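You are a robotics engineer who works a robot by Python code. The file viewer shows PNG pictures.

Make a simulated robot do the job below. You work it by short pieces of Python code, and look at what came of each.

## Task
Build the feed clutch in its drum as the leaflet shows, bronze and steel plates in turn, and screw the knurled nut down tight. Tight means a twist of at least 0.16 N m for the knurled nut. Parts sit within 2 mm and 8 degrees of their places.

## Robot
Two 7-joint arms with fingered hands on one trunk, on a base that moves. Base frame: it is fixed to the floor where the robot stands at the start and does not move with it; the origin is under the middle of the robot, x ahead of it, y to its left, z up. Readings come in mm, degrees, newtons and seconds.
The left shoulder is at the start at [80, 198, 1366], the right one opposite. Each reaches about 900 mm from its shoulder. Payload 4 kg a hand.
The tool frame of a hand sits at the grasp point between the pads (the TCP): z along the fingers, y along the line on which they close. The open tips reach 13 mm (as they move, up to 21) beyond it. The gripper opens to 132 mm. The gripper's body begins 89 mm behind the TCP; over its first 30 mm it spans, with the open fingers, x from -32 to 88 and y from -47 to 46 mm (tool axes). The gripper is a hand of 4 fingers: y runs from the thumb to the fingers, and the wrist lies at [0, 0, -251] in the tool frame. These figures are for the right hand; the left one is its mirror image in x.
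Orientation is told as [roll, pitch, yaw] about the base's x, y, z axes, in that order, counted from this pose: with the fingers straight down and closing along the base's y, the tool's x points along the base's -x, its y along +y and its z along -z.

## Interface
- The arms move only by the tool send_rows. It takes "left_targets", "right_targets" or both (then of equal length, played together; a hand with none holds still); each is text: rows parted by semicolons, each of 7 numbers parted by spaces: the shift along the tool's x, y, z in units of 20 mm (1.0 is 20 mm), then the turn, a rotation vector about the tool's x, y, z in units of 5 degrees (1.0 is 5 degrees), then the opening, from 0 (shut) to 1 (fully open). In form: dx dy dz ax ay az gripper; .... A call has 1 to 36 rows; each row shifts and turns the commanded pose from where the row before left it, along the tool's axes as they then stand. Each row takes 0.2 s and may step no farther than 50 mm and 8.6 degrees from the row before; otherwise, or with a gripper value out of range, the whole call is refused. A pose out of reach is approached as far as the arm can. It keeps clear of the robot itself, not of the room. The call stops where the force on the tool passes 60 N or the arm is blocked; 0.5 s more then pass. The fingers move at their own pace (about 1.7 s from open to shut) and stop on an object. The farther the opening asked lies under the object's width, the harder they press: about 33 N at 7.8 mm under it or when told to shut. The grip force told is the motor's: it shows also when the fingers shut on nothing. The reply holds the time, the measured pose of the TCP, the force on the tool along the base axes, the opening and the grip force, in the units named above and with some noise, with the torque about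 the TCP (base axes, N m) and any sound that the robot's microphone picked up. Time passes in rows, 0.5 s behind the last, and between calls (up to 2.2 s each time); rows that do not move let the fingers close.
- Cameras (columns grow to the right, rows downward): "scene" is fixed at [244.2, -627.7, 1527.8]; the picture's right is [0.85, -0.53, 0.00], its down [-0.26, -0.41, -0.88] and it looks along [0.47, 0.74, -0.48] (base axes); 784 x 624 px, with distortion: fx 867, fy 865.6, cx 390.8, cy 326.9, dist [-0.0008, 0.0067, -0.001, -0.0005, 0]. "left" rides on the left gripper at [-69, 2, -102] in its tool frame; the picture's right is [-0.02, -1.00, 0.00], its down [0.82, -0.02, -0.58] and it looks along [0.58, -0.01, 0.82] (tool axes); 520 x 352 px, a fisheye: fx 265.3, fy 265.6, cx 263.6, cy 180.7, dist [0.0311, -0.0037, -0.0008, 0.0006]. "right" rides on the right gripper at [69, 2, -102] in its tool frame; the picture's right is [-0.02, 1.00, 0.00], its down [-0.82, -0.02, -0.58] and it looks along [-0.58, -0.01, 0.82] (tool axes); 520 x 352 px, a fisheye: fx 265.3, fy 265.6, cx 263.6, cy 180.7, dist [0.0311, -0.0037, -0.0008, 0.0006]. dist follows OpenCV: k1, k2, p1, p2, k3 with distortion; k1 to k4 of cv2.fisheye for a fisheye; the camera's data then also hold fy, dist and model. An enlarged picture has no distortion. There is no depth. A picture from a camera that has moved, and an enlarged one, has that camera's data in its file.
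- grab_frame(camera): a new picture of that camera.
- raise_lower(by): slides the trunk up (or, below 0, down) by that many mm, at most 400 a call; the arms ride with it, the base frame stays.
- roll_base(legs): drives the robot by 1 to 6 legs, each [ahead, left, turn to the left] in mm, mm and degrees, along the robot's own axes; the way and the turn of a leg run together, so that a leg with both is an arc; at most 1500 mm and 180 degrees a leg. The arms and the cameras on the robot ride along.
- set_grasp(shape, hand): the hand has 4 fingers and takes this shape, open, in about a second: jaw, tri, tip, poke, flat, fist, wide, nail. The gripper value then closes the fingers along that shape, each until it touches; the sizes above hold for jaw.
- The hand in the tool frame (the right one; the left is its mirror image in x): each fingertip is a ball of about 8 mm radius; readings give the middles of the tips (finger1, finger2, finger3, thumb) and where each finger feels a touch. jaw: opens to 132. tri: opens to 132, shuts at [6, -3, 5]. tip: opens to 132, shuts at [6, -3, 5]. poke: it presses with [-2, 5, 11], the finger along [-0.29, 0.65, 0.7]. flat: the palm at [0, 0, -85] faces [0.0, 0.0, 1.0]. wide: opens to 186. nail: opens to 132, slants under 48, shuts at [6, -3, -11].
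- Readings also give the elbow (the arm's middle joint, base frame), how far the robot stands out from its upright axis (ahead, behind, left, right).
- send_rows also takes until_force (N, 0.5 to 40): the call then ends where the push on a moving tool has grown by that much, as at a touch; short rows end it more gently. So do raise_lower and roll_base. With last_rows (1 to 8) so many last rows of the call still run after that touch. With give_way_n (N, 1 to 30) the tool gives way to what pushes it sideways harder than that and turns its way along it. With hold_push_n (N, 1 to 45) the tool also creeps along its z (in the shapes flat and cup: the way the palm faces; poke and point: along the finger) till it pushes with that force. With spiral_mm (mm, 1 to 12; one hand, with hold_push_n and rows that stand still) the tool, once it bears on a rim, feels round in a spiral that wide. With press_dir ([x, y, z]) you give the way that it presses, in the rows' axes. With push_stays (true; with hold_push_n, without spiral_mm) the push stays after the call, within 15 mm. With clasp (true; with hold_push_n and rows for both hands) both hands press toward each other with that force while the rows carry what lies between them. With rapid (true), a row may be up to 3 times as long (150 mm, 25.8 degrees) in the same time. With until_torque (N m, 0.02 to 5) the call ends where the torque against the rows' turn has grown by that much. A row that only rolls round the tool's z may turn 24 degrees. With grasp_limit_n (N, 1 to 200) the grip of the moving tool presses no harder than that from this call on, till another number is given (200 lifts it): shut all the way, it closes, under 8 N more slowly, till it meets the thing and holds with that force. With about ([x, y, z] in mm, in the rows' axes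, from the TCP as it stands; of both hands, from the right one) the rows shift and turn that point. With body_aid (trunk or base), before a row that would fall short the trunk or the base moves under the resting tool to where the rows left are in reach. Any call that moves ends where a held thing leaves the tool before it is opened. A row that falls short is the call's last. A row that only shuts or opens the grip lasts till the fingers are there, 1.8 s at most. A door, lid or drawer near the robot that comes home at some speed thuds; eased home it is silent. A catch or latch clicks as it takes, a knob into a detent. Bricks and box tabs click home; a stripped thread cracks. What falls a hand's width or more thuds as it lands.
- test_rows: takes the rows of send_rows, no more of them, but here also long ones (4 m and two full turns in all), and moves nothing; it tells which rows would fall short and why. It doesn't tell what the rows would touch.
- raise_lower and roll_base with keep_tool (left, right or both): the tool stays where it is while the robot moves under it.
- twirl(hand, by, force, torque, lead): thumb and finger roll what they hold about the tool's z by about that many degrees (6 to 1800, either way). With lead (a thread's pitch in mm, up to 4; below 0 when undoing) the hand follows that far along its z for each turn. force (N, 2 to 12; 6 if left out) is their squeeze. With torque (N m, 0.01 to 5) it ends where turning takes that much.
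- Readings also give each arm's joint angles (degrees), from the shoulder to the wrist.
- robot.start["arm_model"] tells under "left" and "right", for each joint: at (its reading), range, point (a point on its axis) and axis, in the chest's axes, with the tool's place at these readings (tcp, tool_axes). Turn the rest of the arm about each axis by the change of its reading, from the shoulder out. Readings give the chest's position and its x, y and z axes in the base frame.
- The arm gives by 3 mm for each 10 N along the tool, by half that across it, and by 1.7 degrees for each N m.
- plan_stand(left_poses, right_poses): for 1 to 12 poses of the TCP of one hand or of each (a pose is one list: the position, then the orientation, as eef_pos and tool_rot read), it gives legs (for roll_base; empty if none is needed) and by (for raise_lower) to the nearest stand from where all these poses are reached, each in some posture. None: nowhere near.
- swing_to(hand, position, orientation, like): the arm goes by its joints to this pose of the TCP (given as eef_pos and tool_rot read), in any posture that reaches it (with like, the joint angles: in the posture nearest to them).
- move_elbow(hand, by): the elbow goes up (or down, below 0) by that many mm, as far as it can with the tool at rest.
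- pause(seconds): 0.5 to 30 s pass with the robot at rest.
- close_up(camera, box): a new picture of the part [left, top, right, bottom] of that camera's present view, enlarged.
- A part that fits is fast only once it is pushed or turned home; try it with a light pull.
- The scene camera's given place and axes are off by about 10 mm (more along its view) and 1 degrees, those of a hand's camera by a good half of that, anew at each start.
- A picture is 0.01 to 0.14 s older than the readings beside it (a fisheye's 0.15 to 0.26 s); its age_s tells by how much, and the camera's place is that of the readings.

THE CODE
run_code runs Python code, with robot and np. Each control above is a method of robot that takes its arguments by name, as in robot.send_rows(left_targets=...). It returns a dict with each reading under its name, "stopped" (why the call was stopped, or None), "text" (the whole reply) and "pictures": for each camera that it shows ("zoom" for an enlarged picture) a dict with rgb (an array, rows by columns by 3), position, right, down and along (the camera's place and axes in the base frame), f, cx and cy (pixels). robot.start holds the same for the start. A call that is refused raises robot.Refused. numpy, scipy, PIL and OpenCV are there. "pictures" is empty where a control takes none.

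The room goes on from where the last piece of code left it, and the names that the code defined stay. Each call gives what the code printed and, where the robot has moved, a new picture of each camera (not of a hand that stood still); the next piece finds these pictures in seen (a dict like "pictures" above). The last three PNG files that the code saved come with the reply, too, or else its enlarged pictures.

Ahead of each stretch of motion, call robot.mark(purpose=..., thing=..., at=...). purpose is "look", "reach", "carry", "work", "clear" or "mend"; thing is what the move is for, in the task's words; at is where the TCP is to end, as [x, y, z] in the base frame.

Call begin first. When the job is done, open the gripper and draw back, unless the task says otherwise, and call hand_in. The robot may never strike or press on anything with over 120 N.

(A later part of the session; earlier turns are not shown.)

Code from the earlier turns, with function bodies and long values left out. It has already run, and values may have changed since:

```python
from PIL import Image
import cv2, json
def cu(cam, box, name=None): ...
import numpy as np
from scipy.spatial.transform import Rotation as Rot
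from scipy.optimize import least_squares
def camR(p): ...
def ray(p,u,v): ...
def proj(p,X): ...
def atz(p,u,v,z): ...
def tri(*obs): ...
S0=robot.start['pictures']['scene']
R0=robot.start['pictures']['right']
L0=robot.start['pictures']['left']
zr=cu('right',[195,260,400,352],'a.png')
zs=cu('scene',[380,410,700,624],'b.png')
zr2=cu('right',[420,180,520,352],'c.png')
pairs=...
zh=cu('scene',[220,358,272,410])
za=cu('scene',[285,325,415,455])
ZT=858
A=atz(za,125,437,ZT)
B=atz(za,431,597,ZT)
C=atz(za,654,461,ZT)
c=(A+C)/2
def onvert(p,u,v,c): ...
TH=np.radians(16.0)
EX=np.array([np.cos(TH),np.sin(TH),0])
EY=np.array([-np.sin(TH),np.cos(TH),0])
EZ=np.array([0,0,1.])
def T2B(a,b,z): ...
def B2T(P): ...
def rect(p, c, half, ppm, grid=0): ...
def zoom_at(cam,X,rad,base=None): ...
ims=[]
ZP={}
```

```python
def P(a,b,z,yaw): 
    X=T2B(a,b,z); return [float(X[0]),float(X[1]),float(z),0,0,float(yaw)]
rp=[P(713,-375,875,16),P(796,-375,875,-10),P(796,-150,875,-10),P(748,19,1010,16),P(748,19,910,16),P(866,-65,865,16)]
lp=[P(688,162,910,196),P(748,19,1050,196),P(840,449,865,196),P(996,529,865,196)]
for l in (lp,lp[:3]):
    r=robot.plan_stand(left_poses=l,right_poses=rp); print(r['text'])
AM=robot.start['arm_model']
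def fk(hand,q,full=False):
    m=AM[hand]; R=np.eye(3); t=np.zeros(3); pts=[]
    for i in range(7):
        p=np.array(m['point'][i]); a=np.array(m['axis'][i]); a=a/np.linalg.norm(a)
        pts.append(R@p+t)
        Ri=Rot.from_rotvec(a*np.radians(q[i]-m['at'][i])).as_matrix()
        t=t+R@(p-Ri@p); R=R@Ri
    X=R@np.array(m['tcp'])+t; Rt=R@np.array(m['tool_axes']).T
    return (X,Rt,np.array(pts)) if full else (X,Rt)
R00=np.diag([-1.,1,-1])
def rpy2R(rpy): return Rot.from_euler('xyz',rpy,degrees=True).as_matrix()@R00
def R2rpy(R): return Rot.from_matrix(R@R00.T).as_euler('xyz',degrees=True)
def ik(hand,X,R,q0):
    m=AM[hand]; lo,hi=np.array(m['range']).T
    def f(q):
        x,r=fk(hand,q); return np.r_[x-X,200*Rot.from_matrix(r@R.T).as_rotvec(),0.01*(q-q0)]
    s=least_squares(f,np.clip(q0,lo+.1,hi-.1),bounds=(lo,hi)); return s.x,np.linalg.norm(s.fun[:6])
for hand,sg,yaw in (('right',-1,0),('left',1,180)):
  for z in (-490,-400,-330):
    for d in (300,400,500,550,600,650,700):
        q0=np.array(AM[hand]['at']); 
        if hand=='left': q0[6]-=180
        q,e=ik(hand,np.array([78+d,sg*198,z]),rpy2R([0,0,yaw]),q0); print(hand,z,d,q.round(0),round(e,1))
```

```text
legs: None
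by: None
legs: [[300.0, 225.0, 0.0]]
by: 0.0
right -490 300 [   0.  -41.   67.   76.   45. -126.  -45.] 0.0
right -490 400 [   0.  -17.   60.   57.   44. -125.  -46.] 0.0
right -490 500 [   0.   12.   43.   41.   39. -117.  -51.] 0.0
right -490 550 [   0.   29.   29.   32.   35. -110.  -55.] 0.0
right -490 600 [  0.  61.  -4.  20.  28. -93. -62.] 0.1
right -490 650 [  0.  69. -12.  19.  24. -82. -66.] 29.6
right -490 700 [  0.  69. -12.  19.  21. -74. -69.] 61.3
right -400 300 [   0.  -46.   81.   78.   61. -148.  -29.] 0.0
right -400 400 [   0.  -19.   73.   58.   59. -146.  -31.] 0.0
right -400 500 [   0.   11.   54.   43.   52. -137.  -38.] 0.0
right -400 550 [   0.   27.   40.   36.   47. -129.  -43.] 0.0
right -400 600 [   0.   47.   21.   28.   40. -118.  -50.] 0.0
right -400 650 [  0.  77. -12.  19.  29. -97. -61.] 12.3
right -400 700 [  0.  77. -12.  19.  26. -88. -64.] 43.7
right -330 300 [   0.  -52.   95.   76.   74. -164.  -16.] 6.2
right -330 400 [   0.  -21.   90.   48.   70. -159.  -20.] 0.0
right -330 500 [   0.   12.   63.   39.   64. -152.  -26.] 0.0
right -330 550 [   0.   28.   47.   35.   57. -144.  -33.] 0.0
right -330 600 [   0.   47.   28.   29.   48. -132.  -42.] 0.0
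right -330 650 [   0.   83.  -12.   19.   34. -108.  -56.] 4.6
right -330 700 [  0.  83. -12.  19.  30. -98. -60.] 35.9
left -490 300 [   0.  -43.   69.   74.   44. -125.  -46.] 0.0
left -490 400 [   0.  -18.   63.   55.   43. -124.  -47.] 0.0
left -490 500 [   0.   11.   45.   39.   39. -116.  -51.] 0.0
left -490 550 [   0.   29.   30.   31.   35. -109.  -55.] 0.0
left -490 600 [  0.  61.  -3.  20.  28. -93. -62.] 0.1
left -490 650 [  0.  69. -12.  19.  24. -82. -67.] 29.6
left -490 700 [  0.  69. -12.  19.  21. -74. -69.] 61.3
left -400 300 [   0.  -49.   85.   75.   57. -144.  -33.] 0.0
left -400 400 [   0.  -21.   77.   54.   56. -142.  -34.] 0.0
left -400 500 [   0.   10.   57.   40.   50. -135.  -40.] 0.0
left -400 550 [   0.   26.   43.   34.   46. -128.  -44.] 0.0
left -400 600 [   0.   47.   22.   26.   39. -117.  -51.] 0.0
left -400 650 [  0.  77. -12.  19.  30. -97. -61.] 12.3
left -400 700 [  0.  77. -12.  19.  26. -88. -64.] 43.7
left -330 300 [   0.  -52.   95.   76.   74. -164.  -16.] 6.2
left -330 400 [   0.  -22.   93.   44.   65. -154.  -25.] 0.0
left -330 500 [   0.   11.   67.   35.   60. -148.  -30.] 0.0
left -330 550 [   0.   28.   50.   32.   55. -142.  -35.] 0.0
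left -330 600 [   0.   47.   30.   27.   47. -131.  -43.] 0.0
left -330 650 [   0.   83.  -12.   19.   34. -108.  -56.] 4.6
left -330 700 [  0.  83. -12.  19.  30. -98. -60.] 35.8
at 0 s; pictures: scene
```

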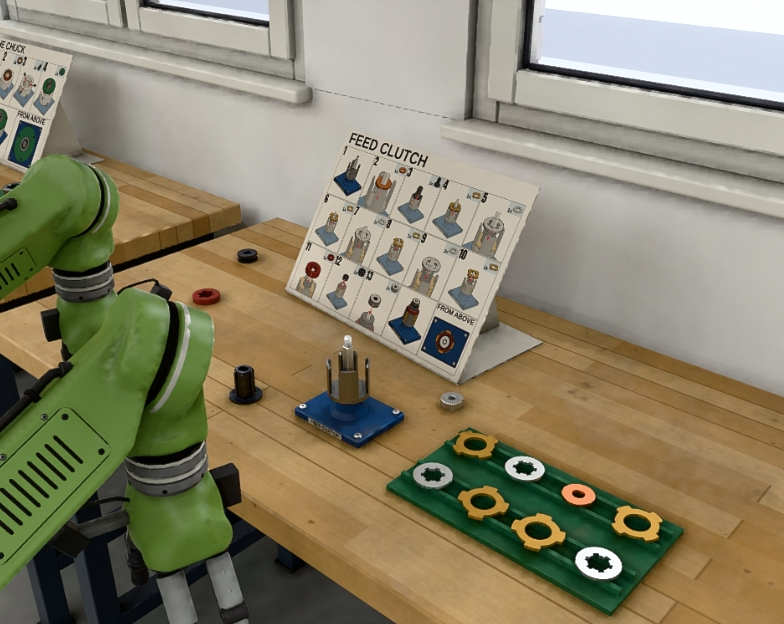

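```python
def show(r,hand=None):
    if r.get('stopped'): print('STOPPED:',r['stopped'])
    for h in ([hand] if hand else ['left','right']):
        if h+'_eef_pos' in r:
            print(h,'T',B2T(r[h+'_eef_pos']),'rot',r[h+'_tool_rot'],'F',r[h+'_contact_force'],'M',r[h+'_moment'],'w',r[h+'_gripper_width'],'g',r[h+'_grasp_force'])
robot.mark(purpose='reach',thing='copper washer',at=[float(x) for x in T2B(647,-52,986)])
r=robot.roll_base(legs=[[262,78,15.7]])
print(r['text'])
PB=r['pictures']
r=robot.set_grasp(shape='tip',hand='right'); print(r['text']); last=r
```

```text
t: 3.4
left_eef_pos: [575.5, 475.5, 988.3]
left_tool_rot: [0.0, 0.1, 15.5]
left_contact_force: [-0.1, 0.2, -0.4]
left_moment: [0.03, 0.01, -0.02]
left_gripper_width: 131.9
left_grasp_force: 0.0
left_shape: jaw
left_fingertips: [[-17.9, 73.8, 5.3], [18.7, 73.8, 5.6], [17.8, -74.1, 5.4], [-18.7, -74.1, 4.8]]
left_joint angles: [10.8, -39.7, 87.7, 65.5, 61.5, -149.8, 140.7]
left_elbow: [309.2, 339.8, 1150.9]
right_eef_pos: [637.7, 126.4, 986.7]
right_tool_rot: [-0.1, 0.1, 15.5]
right_contact_force: [-0.4, 0.7, 0.3]
right_moment: [-0.01, 0.0, 0.02]
right_gripper_width: 131.9
right_grasp_force: 0.1
right_shape: jaw
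right_fingertips: [[17.4, 73.8, 5.1], [-17.7, 74.2, 5.0], [-18.3, -74.4, 4.6], [18.0, -74.0, 5.7]]
right_joint angles: [-19.7, -46.5, 89.9, 69.6, 60.7, -148.7, -9.6]
right_elbow: [394.4, -45.0, 1151.7]
trunk travel left (down, up): [-775.0, 65.0]
robot x, y, heading: [249.8, 113.5, 15.5]
stands out: [506.0, 275.0, 345.0, 309.0]
chest position: [249.8, 114.8, 1365.5]
chest axes: [[0.9632, 0.2687, -0.0017], [-0.2687, 0.9632, -0.0006], [0.0015, 0.001, 1.0]]
t: 4.2
left_eef_pos: [574.2, 474.8, 988.1]
left_tool_rot: [0.1, 0.0, 15.6]
left_contact_force: [-0.2, 0.3, 0.8]
left_moment: [0.0, -0.01, 0.02]
left_gripper_width: 131.9
left_grasp_force: 0.0
left_shape: jaw
left_fingertips: [[-17.9, 73.8, 5.3], [18.7, 73.8, 5.6], [17.8, -74.1, 5.4], [-18.7, -74.1, 4.8]]
left_joint angles: [10.8, -39.6, 87.6, 65.4, 61.5, -149.7, 140.7]
left_elbow: [309.2, 339.8, 1150.9]
right_eef_pos: [636.9, 126.8, 986.2]
right_tool_rot: [-0.1, 0.1, 15.5]
right_contact_force: [0.3, 0.7, 0.1]
right_moment: [0.03, 0.01, 0.03]
right_gripper_width: 131.9
right_grasp_force: 0.1
right_shape: tip
right_fingertips: [[17.4, 73.8, 5.1], [-17.7, 74.2, 5.0], [-18.3, -74.4, 4.6], [18.0, -74.0, 5.7]]
right_joint angles: [-19.7, -46.4, 89.9, 69.5, 60.7, -148.7, -9.6]
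right_elbow: [394.4, -45.0, 1151.7]
trunk travel left (down, up): [-775.0, 65.0]
robot x, y, heading: [249.6, 113.5, 15.5]
stands out: [506.0, 275.0, 344.0, 309.0]
chest position: [249.0, 114.5, 1366.0]
chest axes: [[0.9632, 0.2687, -0.0009], [-0.2687, 0.9632, -0.0002], [0.0008, 0.0004, 1.0]]
at 4 s; pictures: scene, right, left
```

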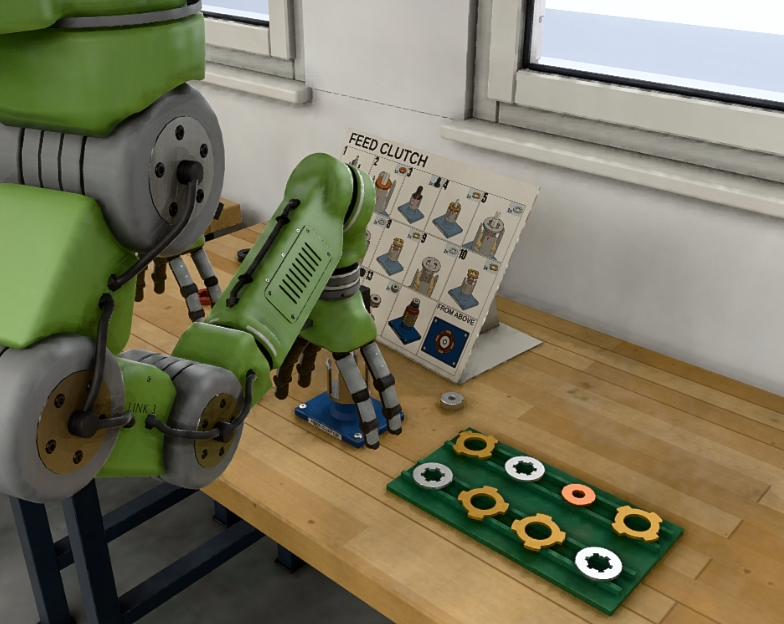

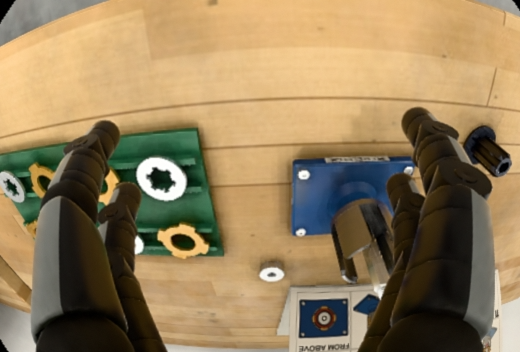

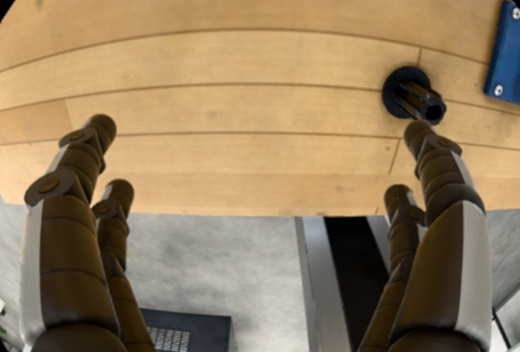

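```python
L=[]
for i in range(6):
    r=robot.grab_frame(camera='right'); p=r['pictures']['right']; L.append(np.r_[p['position'],np.array(p['along'])*1000,np.array(p['right'])*1000])
print(r['text']); print(r.keys()); print(np.array(L))
R1=p
L1=robot.grab_frame(camera='left')['pictures']['left']
r1a=cu('right',[280,145,430,295],'a.png')
r1b=cu('right',[110,115,240,265],'b.png')
l1a=cu('left',[375,55,455,135],'c.png')
```

```text
taken
dict_keys(['stopped', 'text', 'taken', 'pictures'])
[[ 568.9  108.6 1088.7  559.8  140.8 -816.6 -244.2  969.7   -0.2]
 [ 568.9  108.6 1088.7  559.8  140.8 -816.6 -244.2  969.7   -0.2]
 [ 568.9  108.6 1088.7  559.8  140.8 -816.6 -244.2  969.7   -0.2]
 [ 568.9  108.6 1088.7  559.8  140.8 -816.6 -244.2  969.7   -0.2]
 [ 568.9  108.6 1088.7  559.8  140.8 -816.6 -244.2  969.7   -0.2]
 [ 568.9  108.6 1088.7  559.8  140.8 -816.6 -244.2  969.7   -0.2]]
at 4 s; pictures: a.png, b.png, c.png
```

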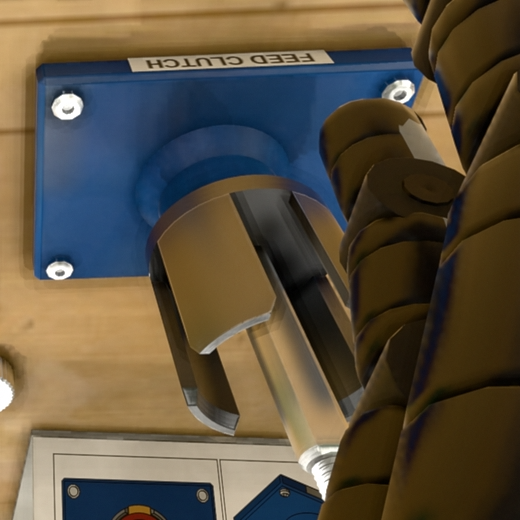

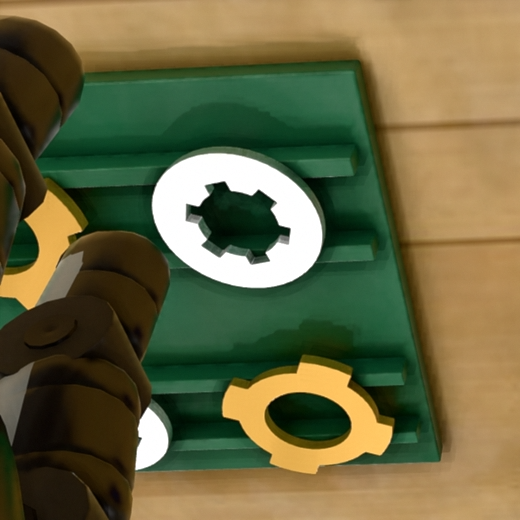

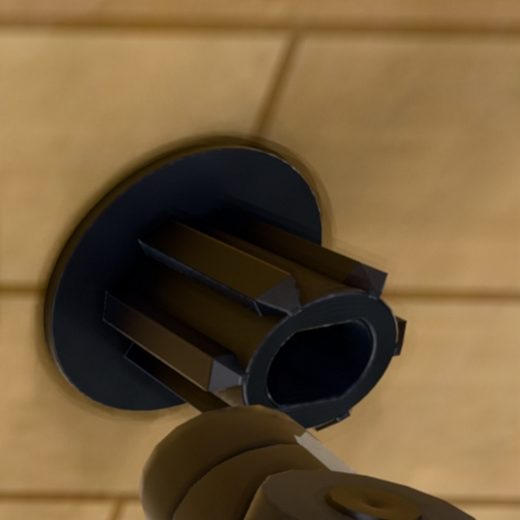

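```python
open('/workdir/runs/start0/ba.py','w').write(r'''
import numpy as np, cv2
from scipy.spatial.transform import Rotation as Rot
from scipy.optimize import least_squares
from scipy.ndimage import map_coordinates, gaussian_filter
from PIL import Image
TH=np.radians(16.0); TB=np.array([[np.cos(TH),-np.sin(TH),0],[np.sin(TH),np.cos(TH),0],[0,0,1.]])
PAR={}; PRI={}
def setp(k,v,s=None):
    PAR[k]=np.array(v,float).ravel().copy()
    if s is not None: PRI[k]=(PAR[k].copy(),np.ones(len(PAR[k]))*np.array(s,float))
def rv(v): return Rot.from_rotvec(np.radians(v)).as_matrix()
def rz(a):
    a=np.radians(a); c,s=np.cos(a),np.sin(a); return np.array([[c,-s,0],[s,c,0],[0,0,1.]])
class View:
    # everything is in the table frame
    def __init__(s,p,cam,st=None):
        s.p=p; s.cam=cam; s.st=st; s.rgb=p['rgb']
        R=np.array([p['right'],p['down'],p['along']],float)@TB
        u,_,vt=np.linalg.svd(R); s.R=u@vt; s.o=np.array(p['position'],float)@TB
        s._g=None
        if st is not None and st not in PAR: setp(st,np.zeros(6),[.5,.5,.4,.06,.06,.06])
    def pose(s):
        c=PAR['cam_'+s.cam]; R=rv(c[3:])@s.R; o=s.o+s.R.T@c[:3]
        if s.st is not None:
            n=PAR[s.st]; o=o+n[:3]; R=R@rv(n[3:]).T
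        return R,o
    def proj(s,X):
        R,o=s.pose(); c=(np.atleast_2d(X)-o)@R.T; p=s.p; f=p['f']; fy=p.get('fy',f); m=p.get('model')
        x=c[:,0]/c[:,2]; y=c[:,1]/c[:,2]
        if m=='fisheye':
            r=np.hypot(c[:,0],c[:,1])+1e-12; t=np.arctan2(r,c[:,2]); k=p['dist']; td=t*(1+k[0]*t**2+k[1]*t**4+k[2]*t**6+k[3]*t**8); x=c[:,0]/r*td; y=c[:,1]/r*td
        elif m=='radial':
            k=p['dist']; r2=x*x+y*y; d=1+k[0]*r2+k[1]*r2**2+k[4]*r2**3
            x,y=x*d+2*k[2]*x*y+k[3]*(r2+2*x*x),y*d+k[2]*(r2+2*y*y)+2*k[3]*x*y
        return np.stack([f*x+p['cx'],fy*y+p['cy']],1)
    def ray(s,u,v):
        R,o=s.pose(); p=s.p; f=p['f']; fy=p.get('fy',f); m=p.get('model')
        K=np.array([[f,0,p['cx']],[0,fy,p['cy']],[0,0,1.]]); pts=np.array([[[u,v]]],float)
        if m is None: xy=[(u-p['cx'])/f,(v-p['cy'])/fy]
        elif m=='radial': xy=cv2.undistortPoints(pts,K,np.array(p['dist']))[0,0]
        else: xy=cv2.fisheye.undistortPoints(pts,K,np.array(p['dist'][:4]))[0,0]
        d=R.T@np.array([xy[0],xy[1],1.]); return o,d/np.linalg.norm(d)
    def atz(s,u,v,z):
        o,d=s.ray(u,v); return o+d*(z-o[2])/d[2]
    def ppm(s,X):
        R,o=s.pose(); return s.p['f']/((np.array(X)-o)@R[2])
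    def g(s):
        if s._g is None: s._g=gaussian_filter(np.sqrt(s.rgb.astype(float))*16,(.8,.8,0))
        return s._g
    def rect(s,c,half,ppm,grid=0,R=np.eye(3)):
        hx,hy=(half,half) if np.isscalar(half) else half
        H,W=int(2*hx*ppm),int(2*hy*ppm); a=hx-(np.arange(H)+.5)/ppm; b=hy-(np.arange(W)+.5)/ppm
        A,B=np.meshgrid(a,b,indexing='ij'); X=np.array(c)+np.stack([A,B,0*A],-1)@R.T
        uv=s.proj(X.reshape(-1,3)).reshape(H,W,2).astype(np.float32)
        im=cv2.remap(s.rgb,uv[...,0],uv[...,1],cv2.INTER_CUBIC)
        if grid:
            for k in np.arange(-200,201,grid):
                y=int(round((hx-k)*ppm-.5)); x=int(round((hy-k)*ppm-.5))
                if 0<=y<H: im[y,::4]=(255,0,255) if k else (0,255,255)
                if 0<=x<W: im[::4,x]=(255,0,255) if k else (0,255,255)
        return im
def triv(*obs):
    A=np.zeros((3,3));b=np.zeros(3);L=[]
    for v,u,w in obs:
        o,d=v.ray(u,w);M=np.eye(3)-np.outer(d,d);A+=M;b+=M@o;L.append((o,M))
    X=np.linalg.solve(A,b); return X,[round(float(np.linalg.norm(M@(X-o))),2) for o,M in L]
def arc(r,a0,a1,n,z=0):
    a=np.radians(a0+(a1-a0)*(np.arange(n)+.5)/n)
    return np.stack([r*np.cos(a),r*np.sin(a),0*a+z],1),np.stack([-np.sin(a),np.cos(a),0*a],1)
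def seg(a,b,n):
    a=np.array(a,float);b=np.array(b,float);t=((np.arange(n)+.5)/n)[:,None]; d=(b-a)/np.linalg.norm(b-a)
    return a+(b-a)*t,np.tile(d,(n,1))
def cat(L): return np.vstack([l[0] for l in L]),np.vstack([l[1] for l in L])
def nfold(m,n): return cat([(m[0]@rz(360/n*k).T,m[1]@rz(360/n*k).T) for k in range(n)])
def asd(x): return np.degrees(np.arcsin(x))
def m_steel(sh='sh_steel'):
    R,ri,rn,w=PAR[sh]; h=w/2; a=asd(h/ri)+4; x0=np.sqrt(ri*ri-h*h)+.5; x1=rn-.7
    return nfold(cat([arc(R,0,60,10),arc(ri,a,60-a,3),seg([x0,h,0],[x1,h,0],3),seg([x0,-h,0],[x1,-h,0],3),seg([rn,-h+.8,0],[rn,h-.8,0],3)]),6)
def m_red(): return m_steel('sh_red')
def m_bronze():
    R,Rt,rh,w=PAR['sh_bronze']; h=w/2; a=asd(h/R)+3; b=asd(h/Rt)-2; x0=np.sqrt(R*R-h*h)+.7; x1=np.sqrt(Rt*Rt-h*h)-.7
    return nfold(cat([arc(R,a,90-a,6),arc(Rt,-b,b,6),arc(rh,0,90,10),seg([x0,h,0],[x1,h,0],4),seg([x0,-h,0],[x1,-h,0],4)]),4)
def m_ring(sh):
    def f():
        R,r=PAR[sh]; return cat([arc(R,0,360,60),arc(r,0,360,30)])
    return f
def pose6(k):
    p=PAR[k]; R=rz(p[3])
    if len(p)>4: R=rv([p[4],p[5],0])@R
    return R,p[:3]
def placed(m,k):
    def f():
        X,T=m(); R,t=pose6(k); return X@R.T+t,T@R.T
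    return f
class Edge:
    def __init__(s,v,fn,mask=None,sig=1.5,thr=5):
        s.v=v; s.fn=fn; s.mask=mask; s.sig=sig; s.thr=thr; s.idx=None
    def search(s,rng):
        X,T=s.fn(); v=s.v; uv=v.proj(X); t=v.proj(X+.05*T)-uv; t/=np.linalg.norm(t,axis=1)[:,None]+1e-12; n=np.stack([-t[:,1],t[:,0]],1)
        rp=max(2.,rng*v.ppm(X.mean(0))); d=np.arange(-rp,rp+.01,.25); G=v.g(); H,W=G.shape[:2]
        gr=0
        for off in (-1,0,1):
            P=uv[:,None]+d[None,:,None]*n[:,None]+off*t[:,None]
            a=np.stack([map_coordinates(G[...,c],[P[...,1]+.5*n[:,None,1],P[...,0]+.5*n[:,None,0]],order=1)-map_coordinates(G[...,c],[P[...,1]-.5*n[:,None,1],P[...,0]-.5*n[:,None,0]],order=1) for c in range(3)],-1)
            gr=gr+a/3
        gr=np.sqrt((gr**2).mean(-1)); w=gr*np.exp(-.5*(d/rp)**2)[None]
        j=w.argmax(1); I=np.arange(len(X)); ok=(j>0)&(j<len(d)-1)&(gr[I,j]>s.thr)&(uv[:,0]>rp+2)&(uv[:,0]<W-rp-3)&(uv[:,1]>rp+2)&(uv[:,1]<H-rp-3)
        dj=np.zeros(len(X))
        for i in np.where(ok)[0]:
            sel=(abs(d-d[j[i]])<=1.5); ww=np.clip(gr[i,sel]-.6*gr[i,j[i]],0,None); dj[i]=(ww*d[sel]).sum()/ww.sum()
        if s.mask is not None: ok&=s.mask(uv,X)
        s.idx=np.where(ok)[0]; s.m=(uv+dj[:,None]*n)[ok]; s.n=n[ok]
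    def res(s):
        X,_=s.fn(); return ((s.v.proj(X[s.idx])-s.m)*s.n).sum(1)/s.sig if len(s.idx) else np.zeros(0)
class Pt:
    def __init__(s,v,fn,uv,sig=1.5): s.v=v; s.fn=fn; s.uv=np.array(uv,float).reshape(-1,2); s.sig=sig
    def search(s,rng): pass
    def res(s): return ((s.v.proj(s.fn())-s.uv)/s.sig).ravel()
class Con:
    def __init__(s,fn): s.fn=fn; s.v=None
    def search(s,rng): pass
    def res(s): return np.atleast_1d(s.fn())
def solve(obs,keys,rngs=(1.5,.8,.5),verbose=True,nfev=15):
    keys=list(dict.fromkeys(keys)); sizes=[len(PAR[k]) for k in keys]
    def put(x):
        i=0
        for k,n in zip(keys,sizes): PAR[k]=x[i:i+n].copy(); i+=n
    def rob(r): return np.sign(r)*np.sqrt(np.log1p(r*r))
    def f(x):
        put(x); L=[rob(o.res()) if isinstance(o,Edge) else o.res() for o in obs]
        L+=[(PAR[k]-PRI[k][0])/PRI[k][1] for k in keys if k in PRI]; return np.concatenate(L)
    for rng in rngs:
        if rng is not None:
            for o in obs: o.search(rng)
        x0=np.concatenate([PAR[k] for k in keys]); s=least_squares(lambda d:f(x0+d),0*x0,max_nfev=nfev,x_scale='jac',diff_step=None); put(x0+s.x)
    sd=np.sqrt(np.abs(np.diag(np.linalg.pinv(s.jac.T@s.jac)))); i=0; out={}
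    for k,n in zip(keys,sizes):
        out[k]=sd[i:i+n]; i+=n
        if verbose: print(k,PAR[k].round(2),'+-',out[k].round(2))
    if verbose: print('res',[(len(r),round(float(np.median(abs(r))*getattr(o,'sig',1)),2)) for o in obs for r in [o.res()] if len(r) and o.v is not None])
    return out
def draw(v,obs=(),fns=(),sc=1,gam=1):
    im=cv2.resize((255*(v.rgb/255.)**gam).astype(np.uint8),None,fx=sc,fy=sc,interpolation=cv2.INTER_CUBIC)
    def dot(P,c,r=1):
        for u,w in P:
            if abs(u)<5000 and abs(w)<5000: cv2.circle(im,(int(((u+.5)*sc-.5)*16),int(((w+.5)*sc-.5)*16)),int(r*16),c,-1,cv2.LINE_AA,4)
    for o in obs:
        if o.v is not v: continue
        if isinstance(o,Edge):
            dot(v.proj(o.fn()[0]),(255,0,0))
            if o.idx is not None: dot(o.m,(0,255,0),.6)
        else: dot(v.proj(o.fn()),(255,0,0),2); dot(o.uv,(0,255,255),1.2)
    for fn in fns:
        X=fn() if callable(fn) else fn
        dot(v.proj(X[0] if isinstance(X,tuple) else X),(255,0,255))
    return im
def save(name,ims,cols=None):
    if not isinstance(ims,list): ims=[ims]
    cols=cols or len(ims); H=max(i.shape[0] for i in ims); W=max(i.shape[1] for i in ims); rows=-(-len(ims)//cols)
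    o=np.zeros((H*rows,W*cols,3),np.uint8)
    for k,i in enumerate(ims): o[k//cols*H:k//cols*H+i.shape[0],k%cols*W:k%cols*W+i.shape[1]]=i
    Image.fromarray(o).save(name)
''')
exec(open('/workdir/runs/start0/ba.py').read())
setp('cam_scene',np.zeros(6),[10,10,15,1,1,1]); setp('cam_right',np.zeros(6),[5,5,7,.6,.6,.6]); setp('cam_left',np.zeros(6),[5,5,7,.6,.6,.6])
Vza=View(za,'scene'); Vzs=View(zs,'scene'); Vzh=View(zh,'scene'); VS0=View(S0,'scene')
Vzr=View(zr,'right','r0'); Vzr2=View(zr2,'right','r0')
V1a=View(r1a,'right','r1'); V1b=View(r1b,'right','r1'); VR1=View(R1,'right','r1'); VL1a=View(l1a,'left','l1'); VL1=View(L1,'left','l1')
r1c=cu('right',[450,110,520,190]); V1c=View(r1c,'right','r1')
r1d=cu('right',[0,140,130,260]); V1d=View(r1d,'right','r1')
l1b=cu('left',[460,0,520,120]); VL1b=View(l1b,'left','l1')
save('a.png',[r1c['rgb'],r1d['rgb'],l1b['rgb']])
```

```text
at 4 s; pictures: a.png
```

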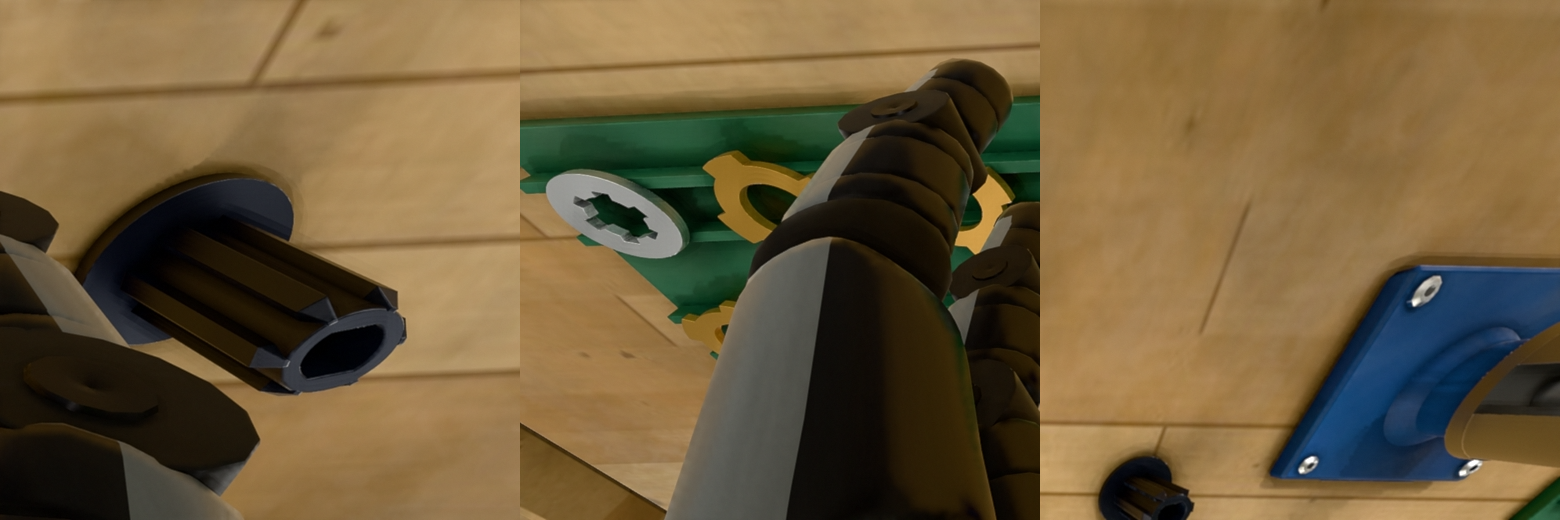

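```python
names={'S1':'S_near_left','S2':'S_far','S3':'S_near_right','B2':'B_b','B3':'B_a','B4':'B_far_right','W':'W'}
init={'S1':(711,-155,11),'S2':(795,-230,-4),'S3':(712,-378,-19),'B1':(795,-155,-26),'B2':(711,-230,17),'B3':(711,-304,18),'B4':(795,-378,-26),'W':(795,-304,0)}
for k,(a,b,y) in init.items(): setp(k,[a,b,875,y])
setp('fix',[748,19,870,0]); setp('sh_scr',[36,50]); setp('hub',[688,162,910,0]); setp('nut',[866,-65,870])
def scr(i):
    def f():
        a,b=PAR['sh_scr']; R,t=pose6('fix'); return np.array([[-a,b,0],[-a,-b,0],[a,-b,0],[a,b,0]])[i]@R.T+t
    return f
def ctr(k): return lambda: PAR[k][:3]
PT=[Pt(Vza,scr([0,1,2]),[(164,389),(429,532),(613,415)]),Pt(V1a,scr([0,1,2]),[(399,92),(67,106),(60,270)]),
 Pt(VL1b,scr([3,0,1]),[(387,291),(268,465),(429,468)],2),
 Pt(Vzh,ctr('hub'),(362,129),3),Pt(V1c,ctr('hub'),(342,351)),Pt(VL1a,ctr('hub'),(320,361)),Pt(Vzr2,ctr('hub'),(375,112))]
PC=[]
for k,n in names.items(): PC+= [Pt(Vzs,ctr(k),pairs[n][0]),Pt(Vzr,ctr(k),pairs[n][1])]
PC+=[Pt(Vzs,ctr('B1'),(233,135)),Pt(V1b,ctr('B1'),(308,418),2),Pt(V1b,ctr('S1'),(238,220),2),Pt(V1d,ctr('S3'),(95,214),2)]
plates=list(init)
flat=Con(lambda:np.array([PAR[k][2]-PAR['S1'][2] for k in plates if k!='W'])/.1)
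yawfix=Con(lambda:np.array([PAR[k][3]-init[k][2] for k in plates]+[PAR['hub'][3]]))
_=solve(PT+PC+[flat,yawfix],['cam_scene','cam_right','cam_left','r0','r1','l1','fix','sh_scr','hub']+plates,rngs=(None,),nfev=40)
```

```text
cam_scene [ -5.29 -10.38   2.16  -0.76   0.04   0.05] +- [7.23 6.4  6.97 0.3  0.35 0.31]
cam_right [ 0.99  5.24  6.9   0.59  0.41 -0.81] +- [3.61 3.73 4.32 0.21 0.19 0.23]
cam_left [ 2.26  1.18  7.23  0.37 -0.13 -0.18] +- [3.43 3.86 4.47 0.49 0.41 0.45]
r0 [-0.   -0.13  0.07  0.01 -0.01 -0.02] +- [0.5  0.49 0.39 0.06 0.06 0.06]
r1 [ 0.03  0.13 -0.07 -0.01  0.    0.01] +- [0.49 0.49 0.39 0.06 0.06 0.06]
l1 [-0.03 -0.02 -0.01 -0.    0.   -0.  ] +- [0.5  0.5  0.4  0.06 0.06 0.06]
fix [754.39  29.03 896.2    0.02] +- [3.99 3.63 4.47 0.35]
sh_scr [36.95 50.95] +- [0.37 0.36]
hub [696.22 174.44 926.13   0.  ] +- [3.54 3.32 4.41 1.  ]
S1 [ 712.46 -149.85  900.5    11.  ] +- [4.21 4.05 4.44 1.  ]
S2 [ 795.84 -223.76  900.5    -4.  ] +- [4.92 4.46 4.44 1.  ]
S3 [ 712.3  -371.25  900.5   -19.  ] +- [4.89 4.83 4.44 1.  ]
B1 [ 796.41 -149.67  900.5   -26.  ] +- [4.53 4.2  4.44 1.  ]
B2 [ 712.34 -223.46  900.5    17.  ] +- [4.47 4.31 4.44 1.  ]
B3 [ 712.24 -297.46  900.5    18.  ] +- [4.7  4.54 4.44 1.  ]
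B4 [ 795.8  -371.12  900.5   -26.  ] +- [5.45 4.95 4.44 1.  ]
W [ 796.88 -297.1   900.19    0.  ] +- [5.4  4.7  4.72 1.  ]
res [(6, 0.64), (6, 0.35), (6, 0.45), (2, 0.58), (2, 0.38), (2, 0.06), (2, 0.96), (2, 0.12), (2, 0.12), (2, 0.12), (2, 0.27), (2, 0.33), (2, 0.23), (2, 0.16), (2, 0.18), (2, 0.17), (2, 0.22), (2, 0.12), (2, 0.24), (2, 0.01), (2, 0.02), (2, 0.09), (2, 0.1), (2, 0.12), (2, 0.34)]
at 4 s; pictures: none, as the robot has not moved
```

```python
def toolT(r,h): return TB.T@rpy2R(r[h+'_tool_rot']), np.array(r[h+'_eef_pos'])@TB
# nominal camera mounts in the tool frame, taken from the given data
MOUNT={}
for h,V in (('right',VR1),('left',VL1)):
    Rt,t=toolT(last,h); MOUNT[h]=(V.R@Rt,Rt.T@(V.o-t)); print(h,MOUNT[h][0].round(4).tolist(),MOUNT[h][1])
for h,V in (('right',View(R0,'right')),('left',View(L0,'left'))):
    Rt,t=toolT(robot.start,h); print(h,(V.R@Rt).round(4).tolist(),Rt.T@(V.o-t))
def toolview(p,h):
    v=View(p,h); v.R=MOUNT[h][0].copy(); v.o=MOUNT[h][1].copy(); return v
def m_ball(v,c,rk,a0,a1,n=30):
    def f():
        R,o=v.pose(); C=c() if callable(c) else np.array(c,float); r=PAR[rk][0]; d=C-o; D=np.linalg.norm(d); d=d/D
        u=np.array([0,0,1.]); u=u-d*(u@d); u/=np.linalg.norm(u); w=np.cross(d,u)
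        a=np.radians(np.linspace(a0,a1,n))[:,None]; rr=r*np.sqrt(1-(r/D)**2)
        return C-d*r*r/D+rr*(np.cos(a)*u+np.sin(a)*w),-np.sin(a)*u+np.cos(a)*w
    return f
setp('rb',[8],.5)
FT={};ims=[]
for h,VV in (('right',R1),('left',L1)):
    tv=toolview(VV,h)
    for i,c in enumerate(last[h+'_fingertips']):
        u,w=tv.proj(c)[0]; z=cu(h,[int(u-35),int(w-35),int(u+35),int(w+35)]); v=toolview(z,h); FT[h,i]=(v,c)
        ims.append(cv2.resize(draw(v,fns=[m_ball(v,c,'rb',-180,180,60)],gam=.6),(390,390)))
save('a.png',ims,4)
```

```text
right [[-0.0238, 0.9997, -0.0016], [-0.8153, -0.0204, -0.5786], [-0.5785, -0.0125, 0.8156]] [  70.57    0.46 -102.38]
left [[-0.0242, -0.9997, -0.0024], [0.8158, -0.0183, -0.5781], [0.5779, -0.016, 0.816]] [ -70.09    0.96 -100.6 ]
right [[-0.0243, 0.9997, 0.0015], [-0.818, -0.019, -0.5749], [-0.5747, -0.0152, 0.8182]] [  68.62    1.9  -102.02]
left [[-0.0255, -0.9997, -0.0001], [0.816, -0.0207, -0.5777], [0.5775, -0.0149, 0.8162]] [ -68.9    0.1 -101.8]
at 4 s; pictures: a.png
```

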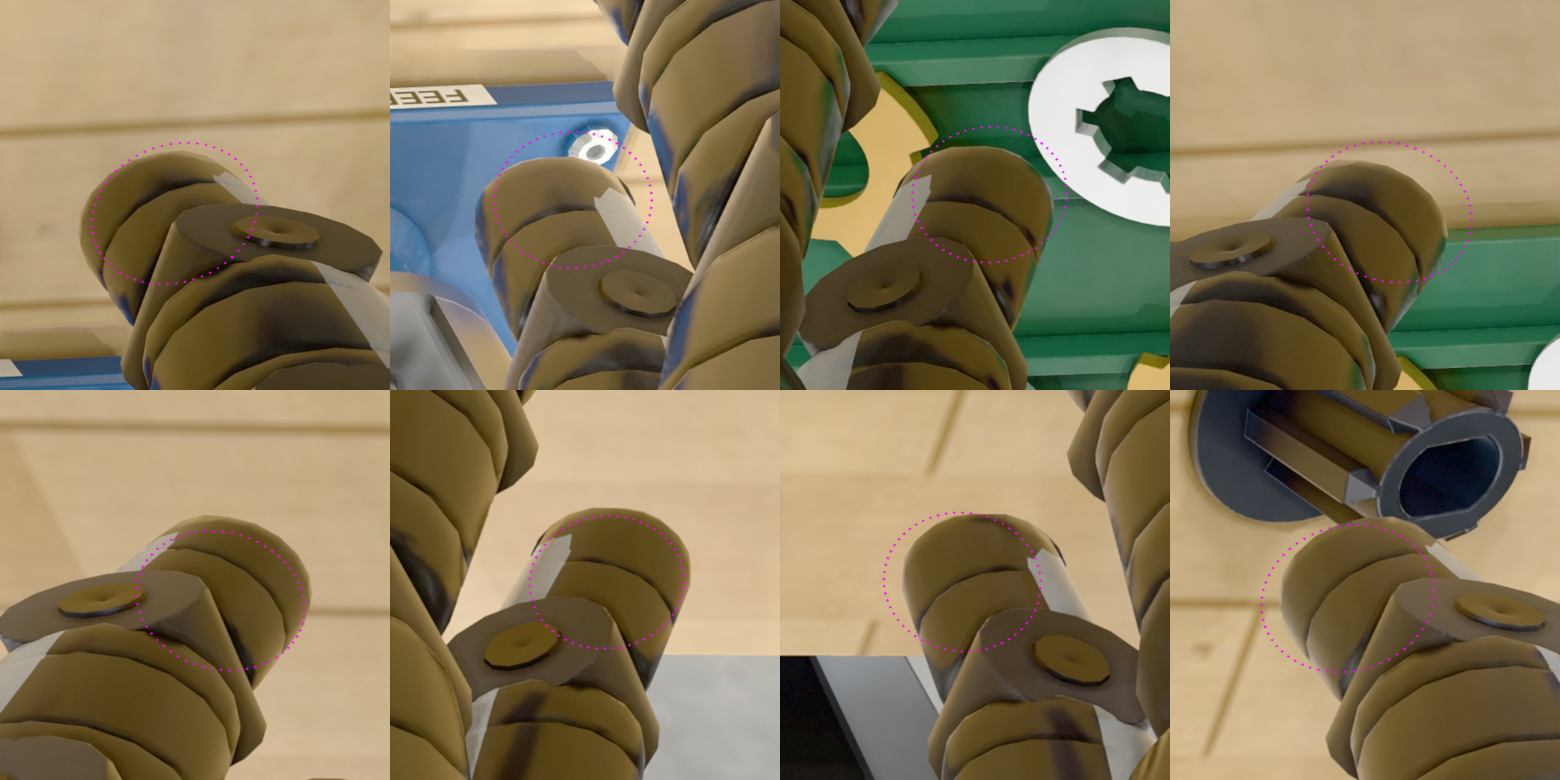

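```python
def orth(M): u,_,vt=np.linalg.svd(np.array(M,float)); return u@vt
MOUNT['right']=(orth([[-0.0243,0.9997,0],[-0.8165,-0.0198,-0.577],[-0.5768,-0.014,0.8168]]),np.array([69.,1.8,-102.]))
MOUNT['left']=(orth([[-0.0243,-0.9997,0],[0.8165,-0.0198,-0.577],[0.5768,-0.014,0.8168]]),np.array([-69.,1.6,-102.]))
EF=[]
for (h,i),(v,c) in FT.items():
    v.R=MOUNT[h][0].copy(); v.o=MOUNT[h][1].copy()
    cn=np.array([np.sign(c[0])*18,np.sign(c[1])*74,5.]); cn=(cn+np.array(c))/2
    # choose the side of the pad
    f=m_ball(v,cn,'rb',30,31,2); s=1 if abs(f()[0][0,1])<abs(m_ball(v,cn,'rb',-30,-31,2)()[0][0,1]) else -1
    EF.append(Edge(v,m_ball(v,cn,'rb',-25*s,80*s,12),sig=5,thr=2))
setp('cam_right',PAR['cam_right']*[0,0,0,1,1,1]); setp('cam_left',PAR['cam_left']*[0,0,0,1,1,1])
_=solve(EF,['cam_right','cam_left','rb'],rngs=(4,2,1,.6))
save('a.png',[cv2.resize(draw(e.v,EF,gam=.6),(390,390)) for e in EF],4)
```

```text
cam_right [-0.01  2.73  1.86 -0.11  0.27 -1.16] +- [1.38 1.15 0.74 0.48 0.46 0.18]
cam_left [ 2.12  1.61  9.1  -0.17  0.07 -0.02] +- [1.01 0.73 0.59 0.33 0.36 0.1 ]
rb [8.02] +- [0.27]
res [(4, 2.71), (12, 0.46), (6, 2.62), (2, 5.21), (12, 0.94), (12, 1.45), (12, 1.71), (12, 1.28)]
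at 4 s; pictures: a.png
```

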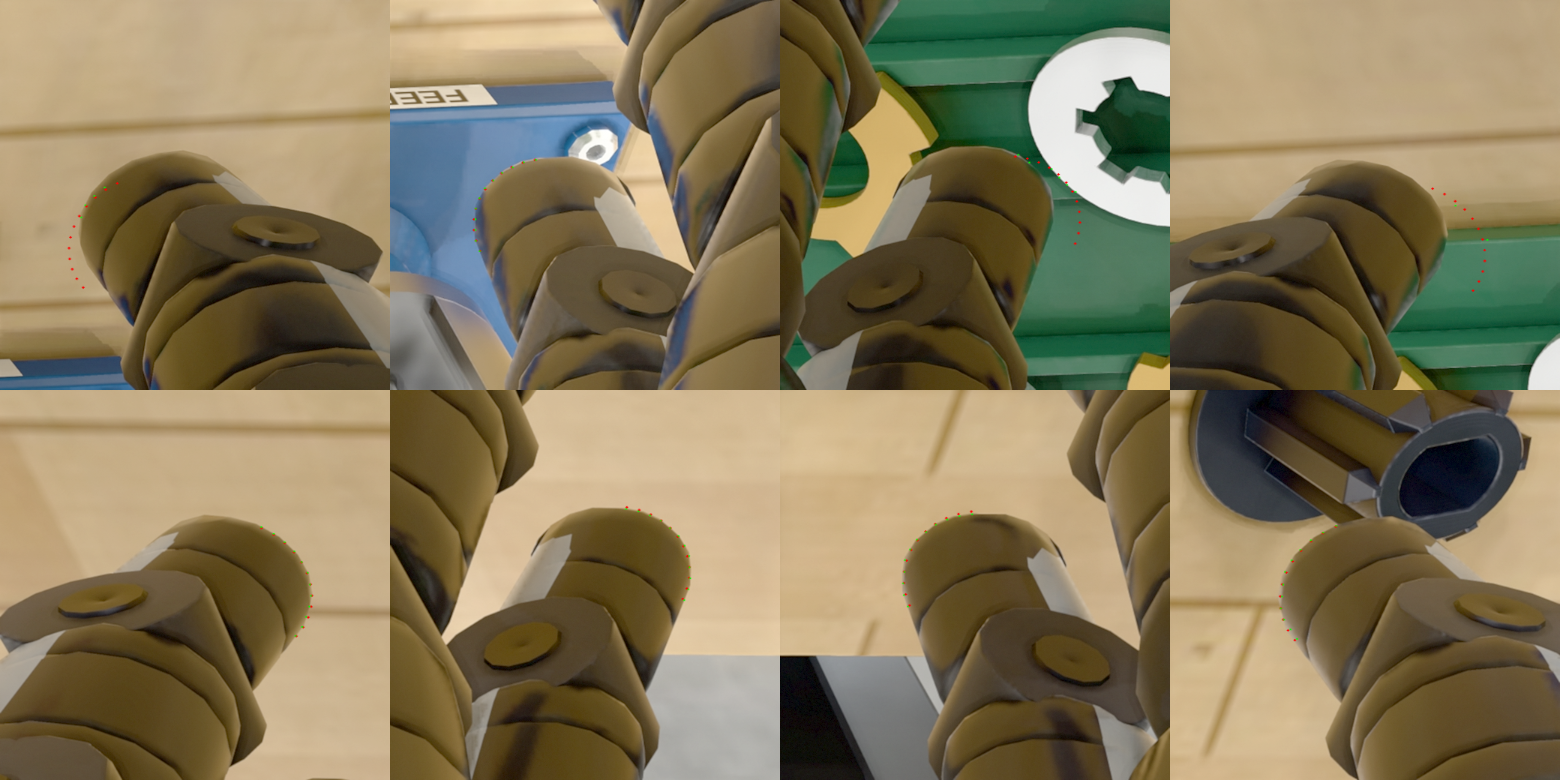

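```python
man={0:[(81,225),(90,195),(120,165),(160,152)],1:[(86,215),(95,185),(125,163),(165,157)],2:[(272,205),(265,178),(240,156),(205,147)],3:[(277,235),(268,203),(235,175),(195,161)]}
def ballcon():
    out=[]
    for i,L in man.items():
        v,c=FT['right',i]
        for u,w in L:
            o,d=v.ray(u*520/390,w*520/390); x=np.array(c)-o; out.append((np.linalg.norm(x-d*(x@d))-8)/.3)
    return np.array(out)
_=solve([Con(ballcon)],['cam_right'],rngs=(None,))
EF=[]
for (h,i),(v,c) in FT.items():
    cn=np.array([np.sign(c[0])*18,np.sign(c[1])*74,5.]); cn=(cn+np.array(c))/2
    f=m_ball(v,cn,'rb',30,31,2); s=1 if abs(f()[0][0,1])<abs(m_ball(v,cn,'rb',-30,-31,2)()[0][0,1]) else -1
    EF.append(Edge(v,m_ball(v,cn,'rb',-35*s,55*s,10),sig=5,thr=2))
_=solve(EF,['cam_right','cam_left','rb'],rngs=(1,.6))
save('a.png',[cv2.resize(draw(e.v,EF,gam=.6),(390,390)) for e in EF],4)
ALLK=['cam_scene','cam_right','cam_left','r0','r1','l1','fix','sh_scr','hub','rb']+plates
_=solve(PT+PC+EF+[flat,yawfix],ALLK,rngs=(None,),nfev=40)
```

```text
cam_right [ 4.99  2.27  6.28  0.63  1.47 -0.79] +- [1.07 0.77 0.25 0.36 0.37 0.11]
res []
cam_right [ 3.26  3.01  6.26  0.29  0.77 -0.76] +- [1.1  0.9  0.59 0.37 0.39 0.13]
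cam_left [ 2.13  1.98  8.8  -0.3   0.07 -0.01] +- [1.   0.81 0.58 0.33 0.35 0.11]
rb [7.85] +- [0.31]
res [(10, 3.83), (10, 2.82), (10, 3.37), (10, 0.85), (10, 1.07), (10, 1.36), (10, 1.63), (10, 1.39)]
cam_scene [-8.69 -9.29  1.3  -0.72 -0.08 -0.09] +- [6.41 5.73 3.91 0.29 0.32 0.22]
cam_right [ 2.58  2.33  6.76  0.6   0.61 -0.98] +- [0.43 0.48 0.55 0.17 0.14 0.09]
cam_left [ 2.    1.07  9.2   0.06  0.05 -0.07] +- [0.54 0.7  0.55 0.29 0.19 0.1 ]
r0 [-0.11 -0.08  0.07  0.02 -0.   -0.01] +- [0.49 0.47 0.39 0.06 0.06 0.06]
r1 [ 0.47  0.01 -0.1  -0.01 -0.02 -0.  ] +- [0.44 0.43 0.38 0.06 0.06 0.06]
l1 [-0.35  0.05  0.02 -0.01  0.02 -0.01] +- [0.46 0.48 0.39 0.06 0.06 0.06]
fix [753.59  29.91 893.8   -0.22] +- [0.75 0.58 0.94 0.25]
sh_scr [37.04 51.09] +- [0.26 0.25]
hub [695.62 175.56 924.06   0.  ] +- [0.58 0.6  0.85 1.  ]
rb [8.08] +- [0.29]
S1 [ 710.39 -149.45  898.78   11.  ] +- [0.93 0.74 1.11 1.  ]
S2 [ 793.47 -223.92  898.78   -4.  ] +- [1.64 1.09 1.11 1.  ]
S3 [ 709.33 -371.3   898.78  -19.  ] +- [1.18 1.25 1.11 1.  ]
B1 [ 794.41 -149.61  898.78  -26.  ] +- [1.23 0.87 1.11 1.  ]
B2 [ 710.05 -223.28  898.78   17.  ] +- [1.36 1.01 1.11 1.  ]
B3 [ 709.72 -297.33  898.78   18.  ] +- [1.41 1.08 1.11 1.  ]
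B4 [ 792.96 -371.36  898.78  -26.  ] +- [1.8  1.3  1.12 1.  ]
W [ 794.27 -297.3   898.48    0.  ] +- [2.27 1.23 1.83 1.  ]
res [(6, 0.64), (6, 0.25), (6, 0.63), (2, 0.7), (2, 0.42), (2, 0.13), (2, 1.28), (2, 0.11), (2, 0.19), (2, 0.13), (2, 0.32), (2, 0.49), (2, 0.29), (2, 0.2), (2, 0.25), (2, 0.22), (2, 0.23), (2, 0.15), (2, 0.34), (2, 0.03), (2, 0.05), (2, 0.11), (2, 0.1), (2, 0.34), (2, 0.61), (10, 1.21), (10, 5.31), (10, 3.01), (10, 0.45), (10, 1.68), (10, 1.14), (10, 1.61), (10, 0.72)]
at 4 s; pictures: a.png
```

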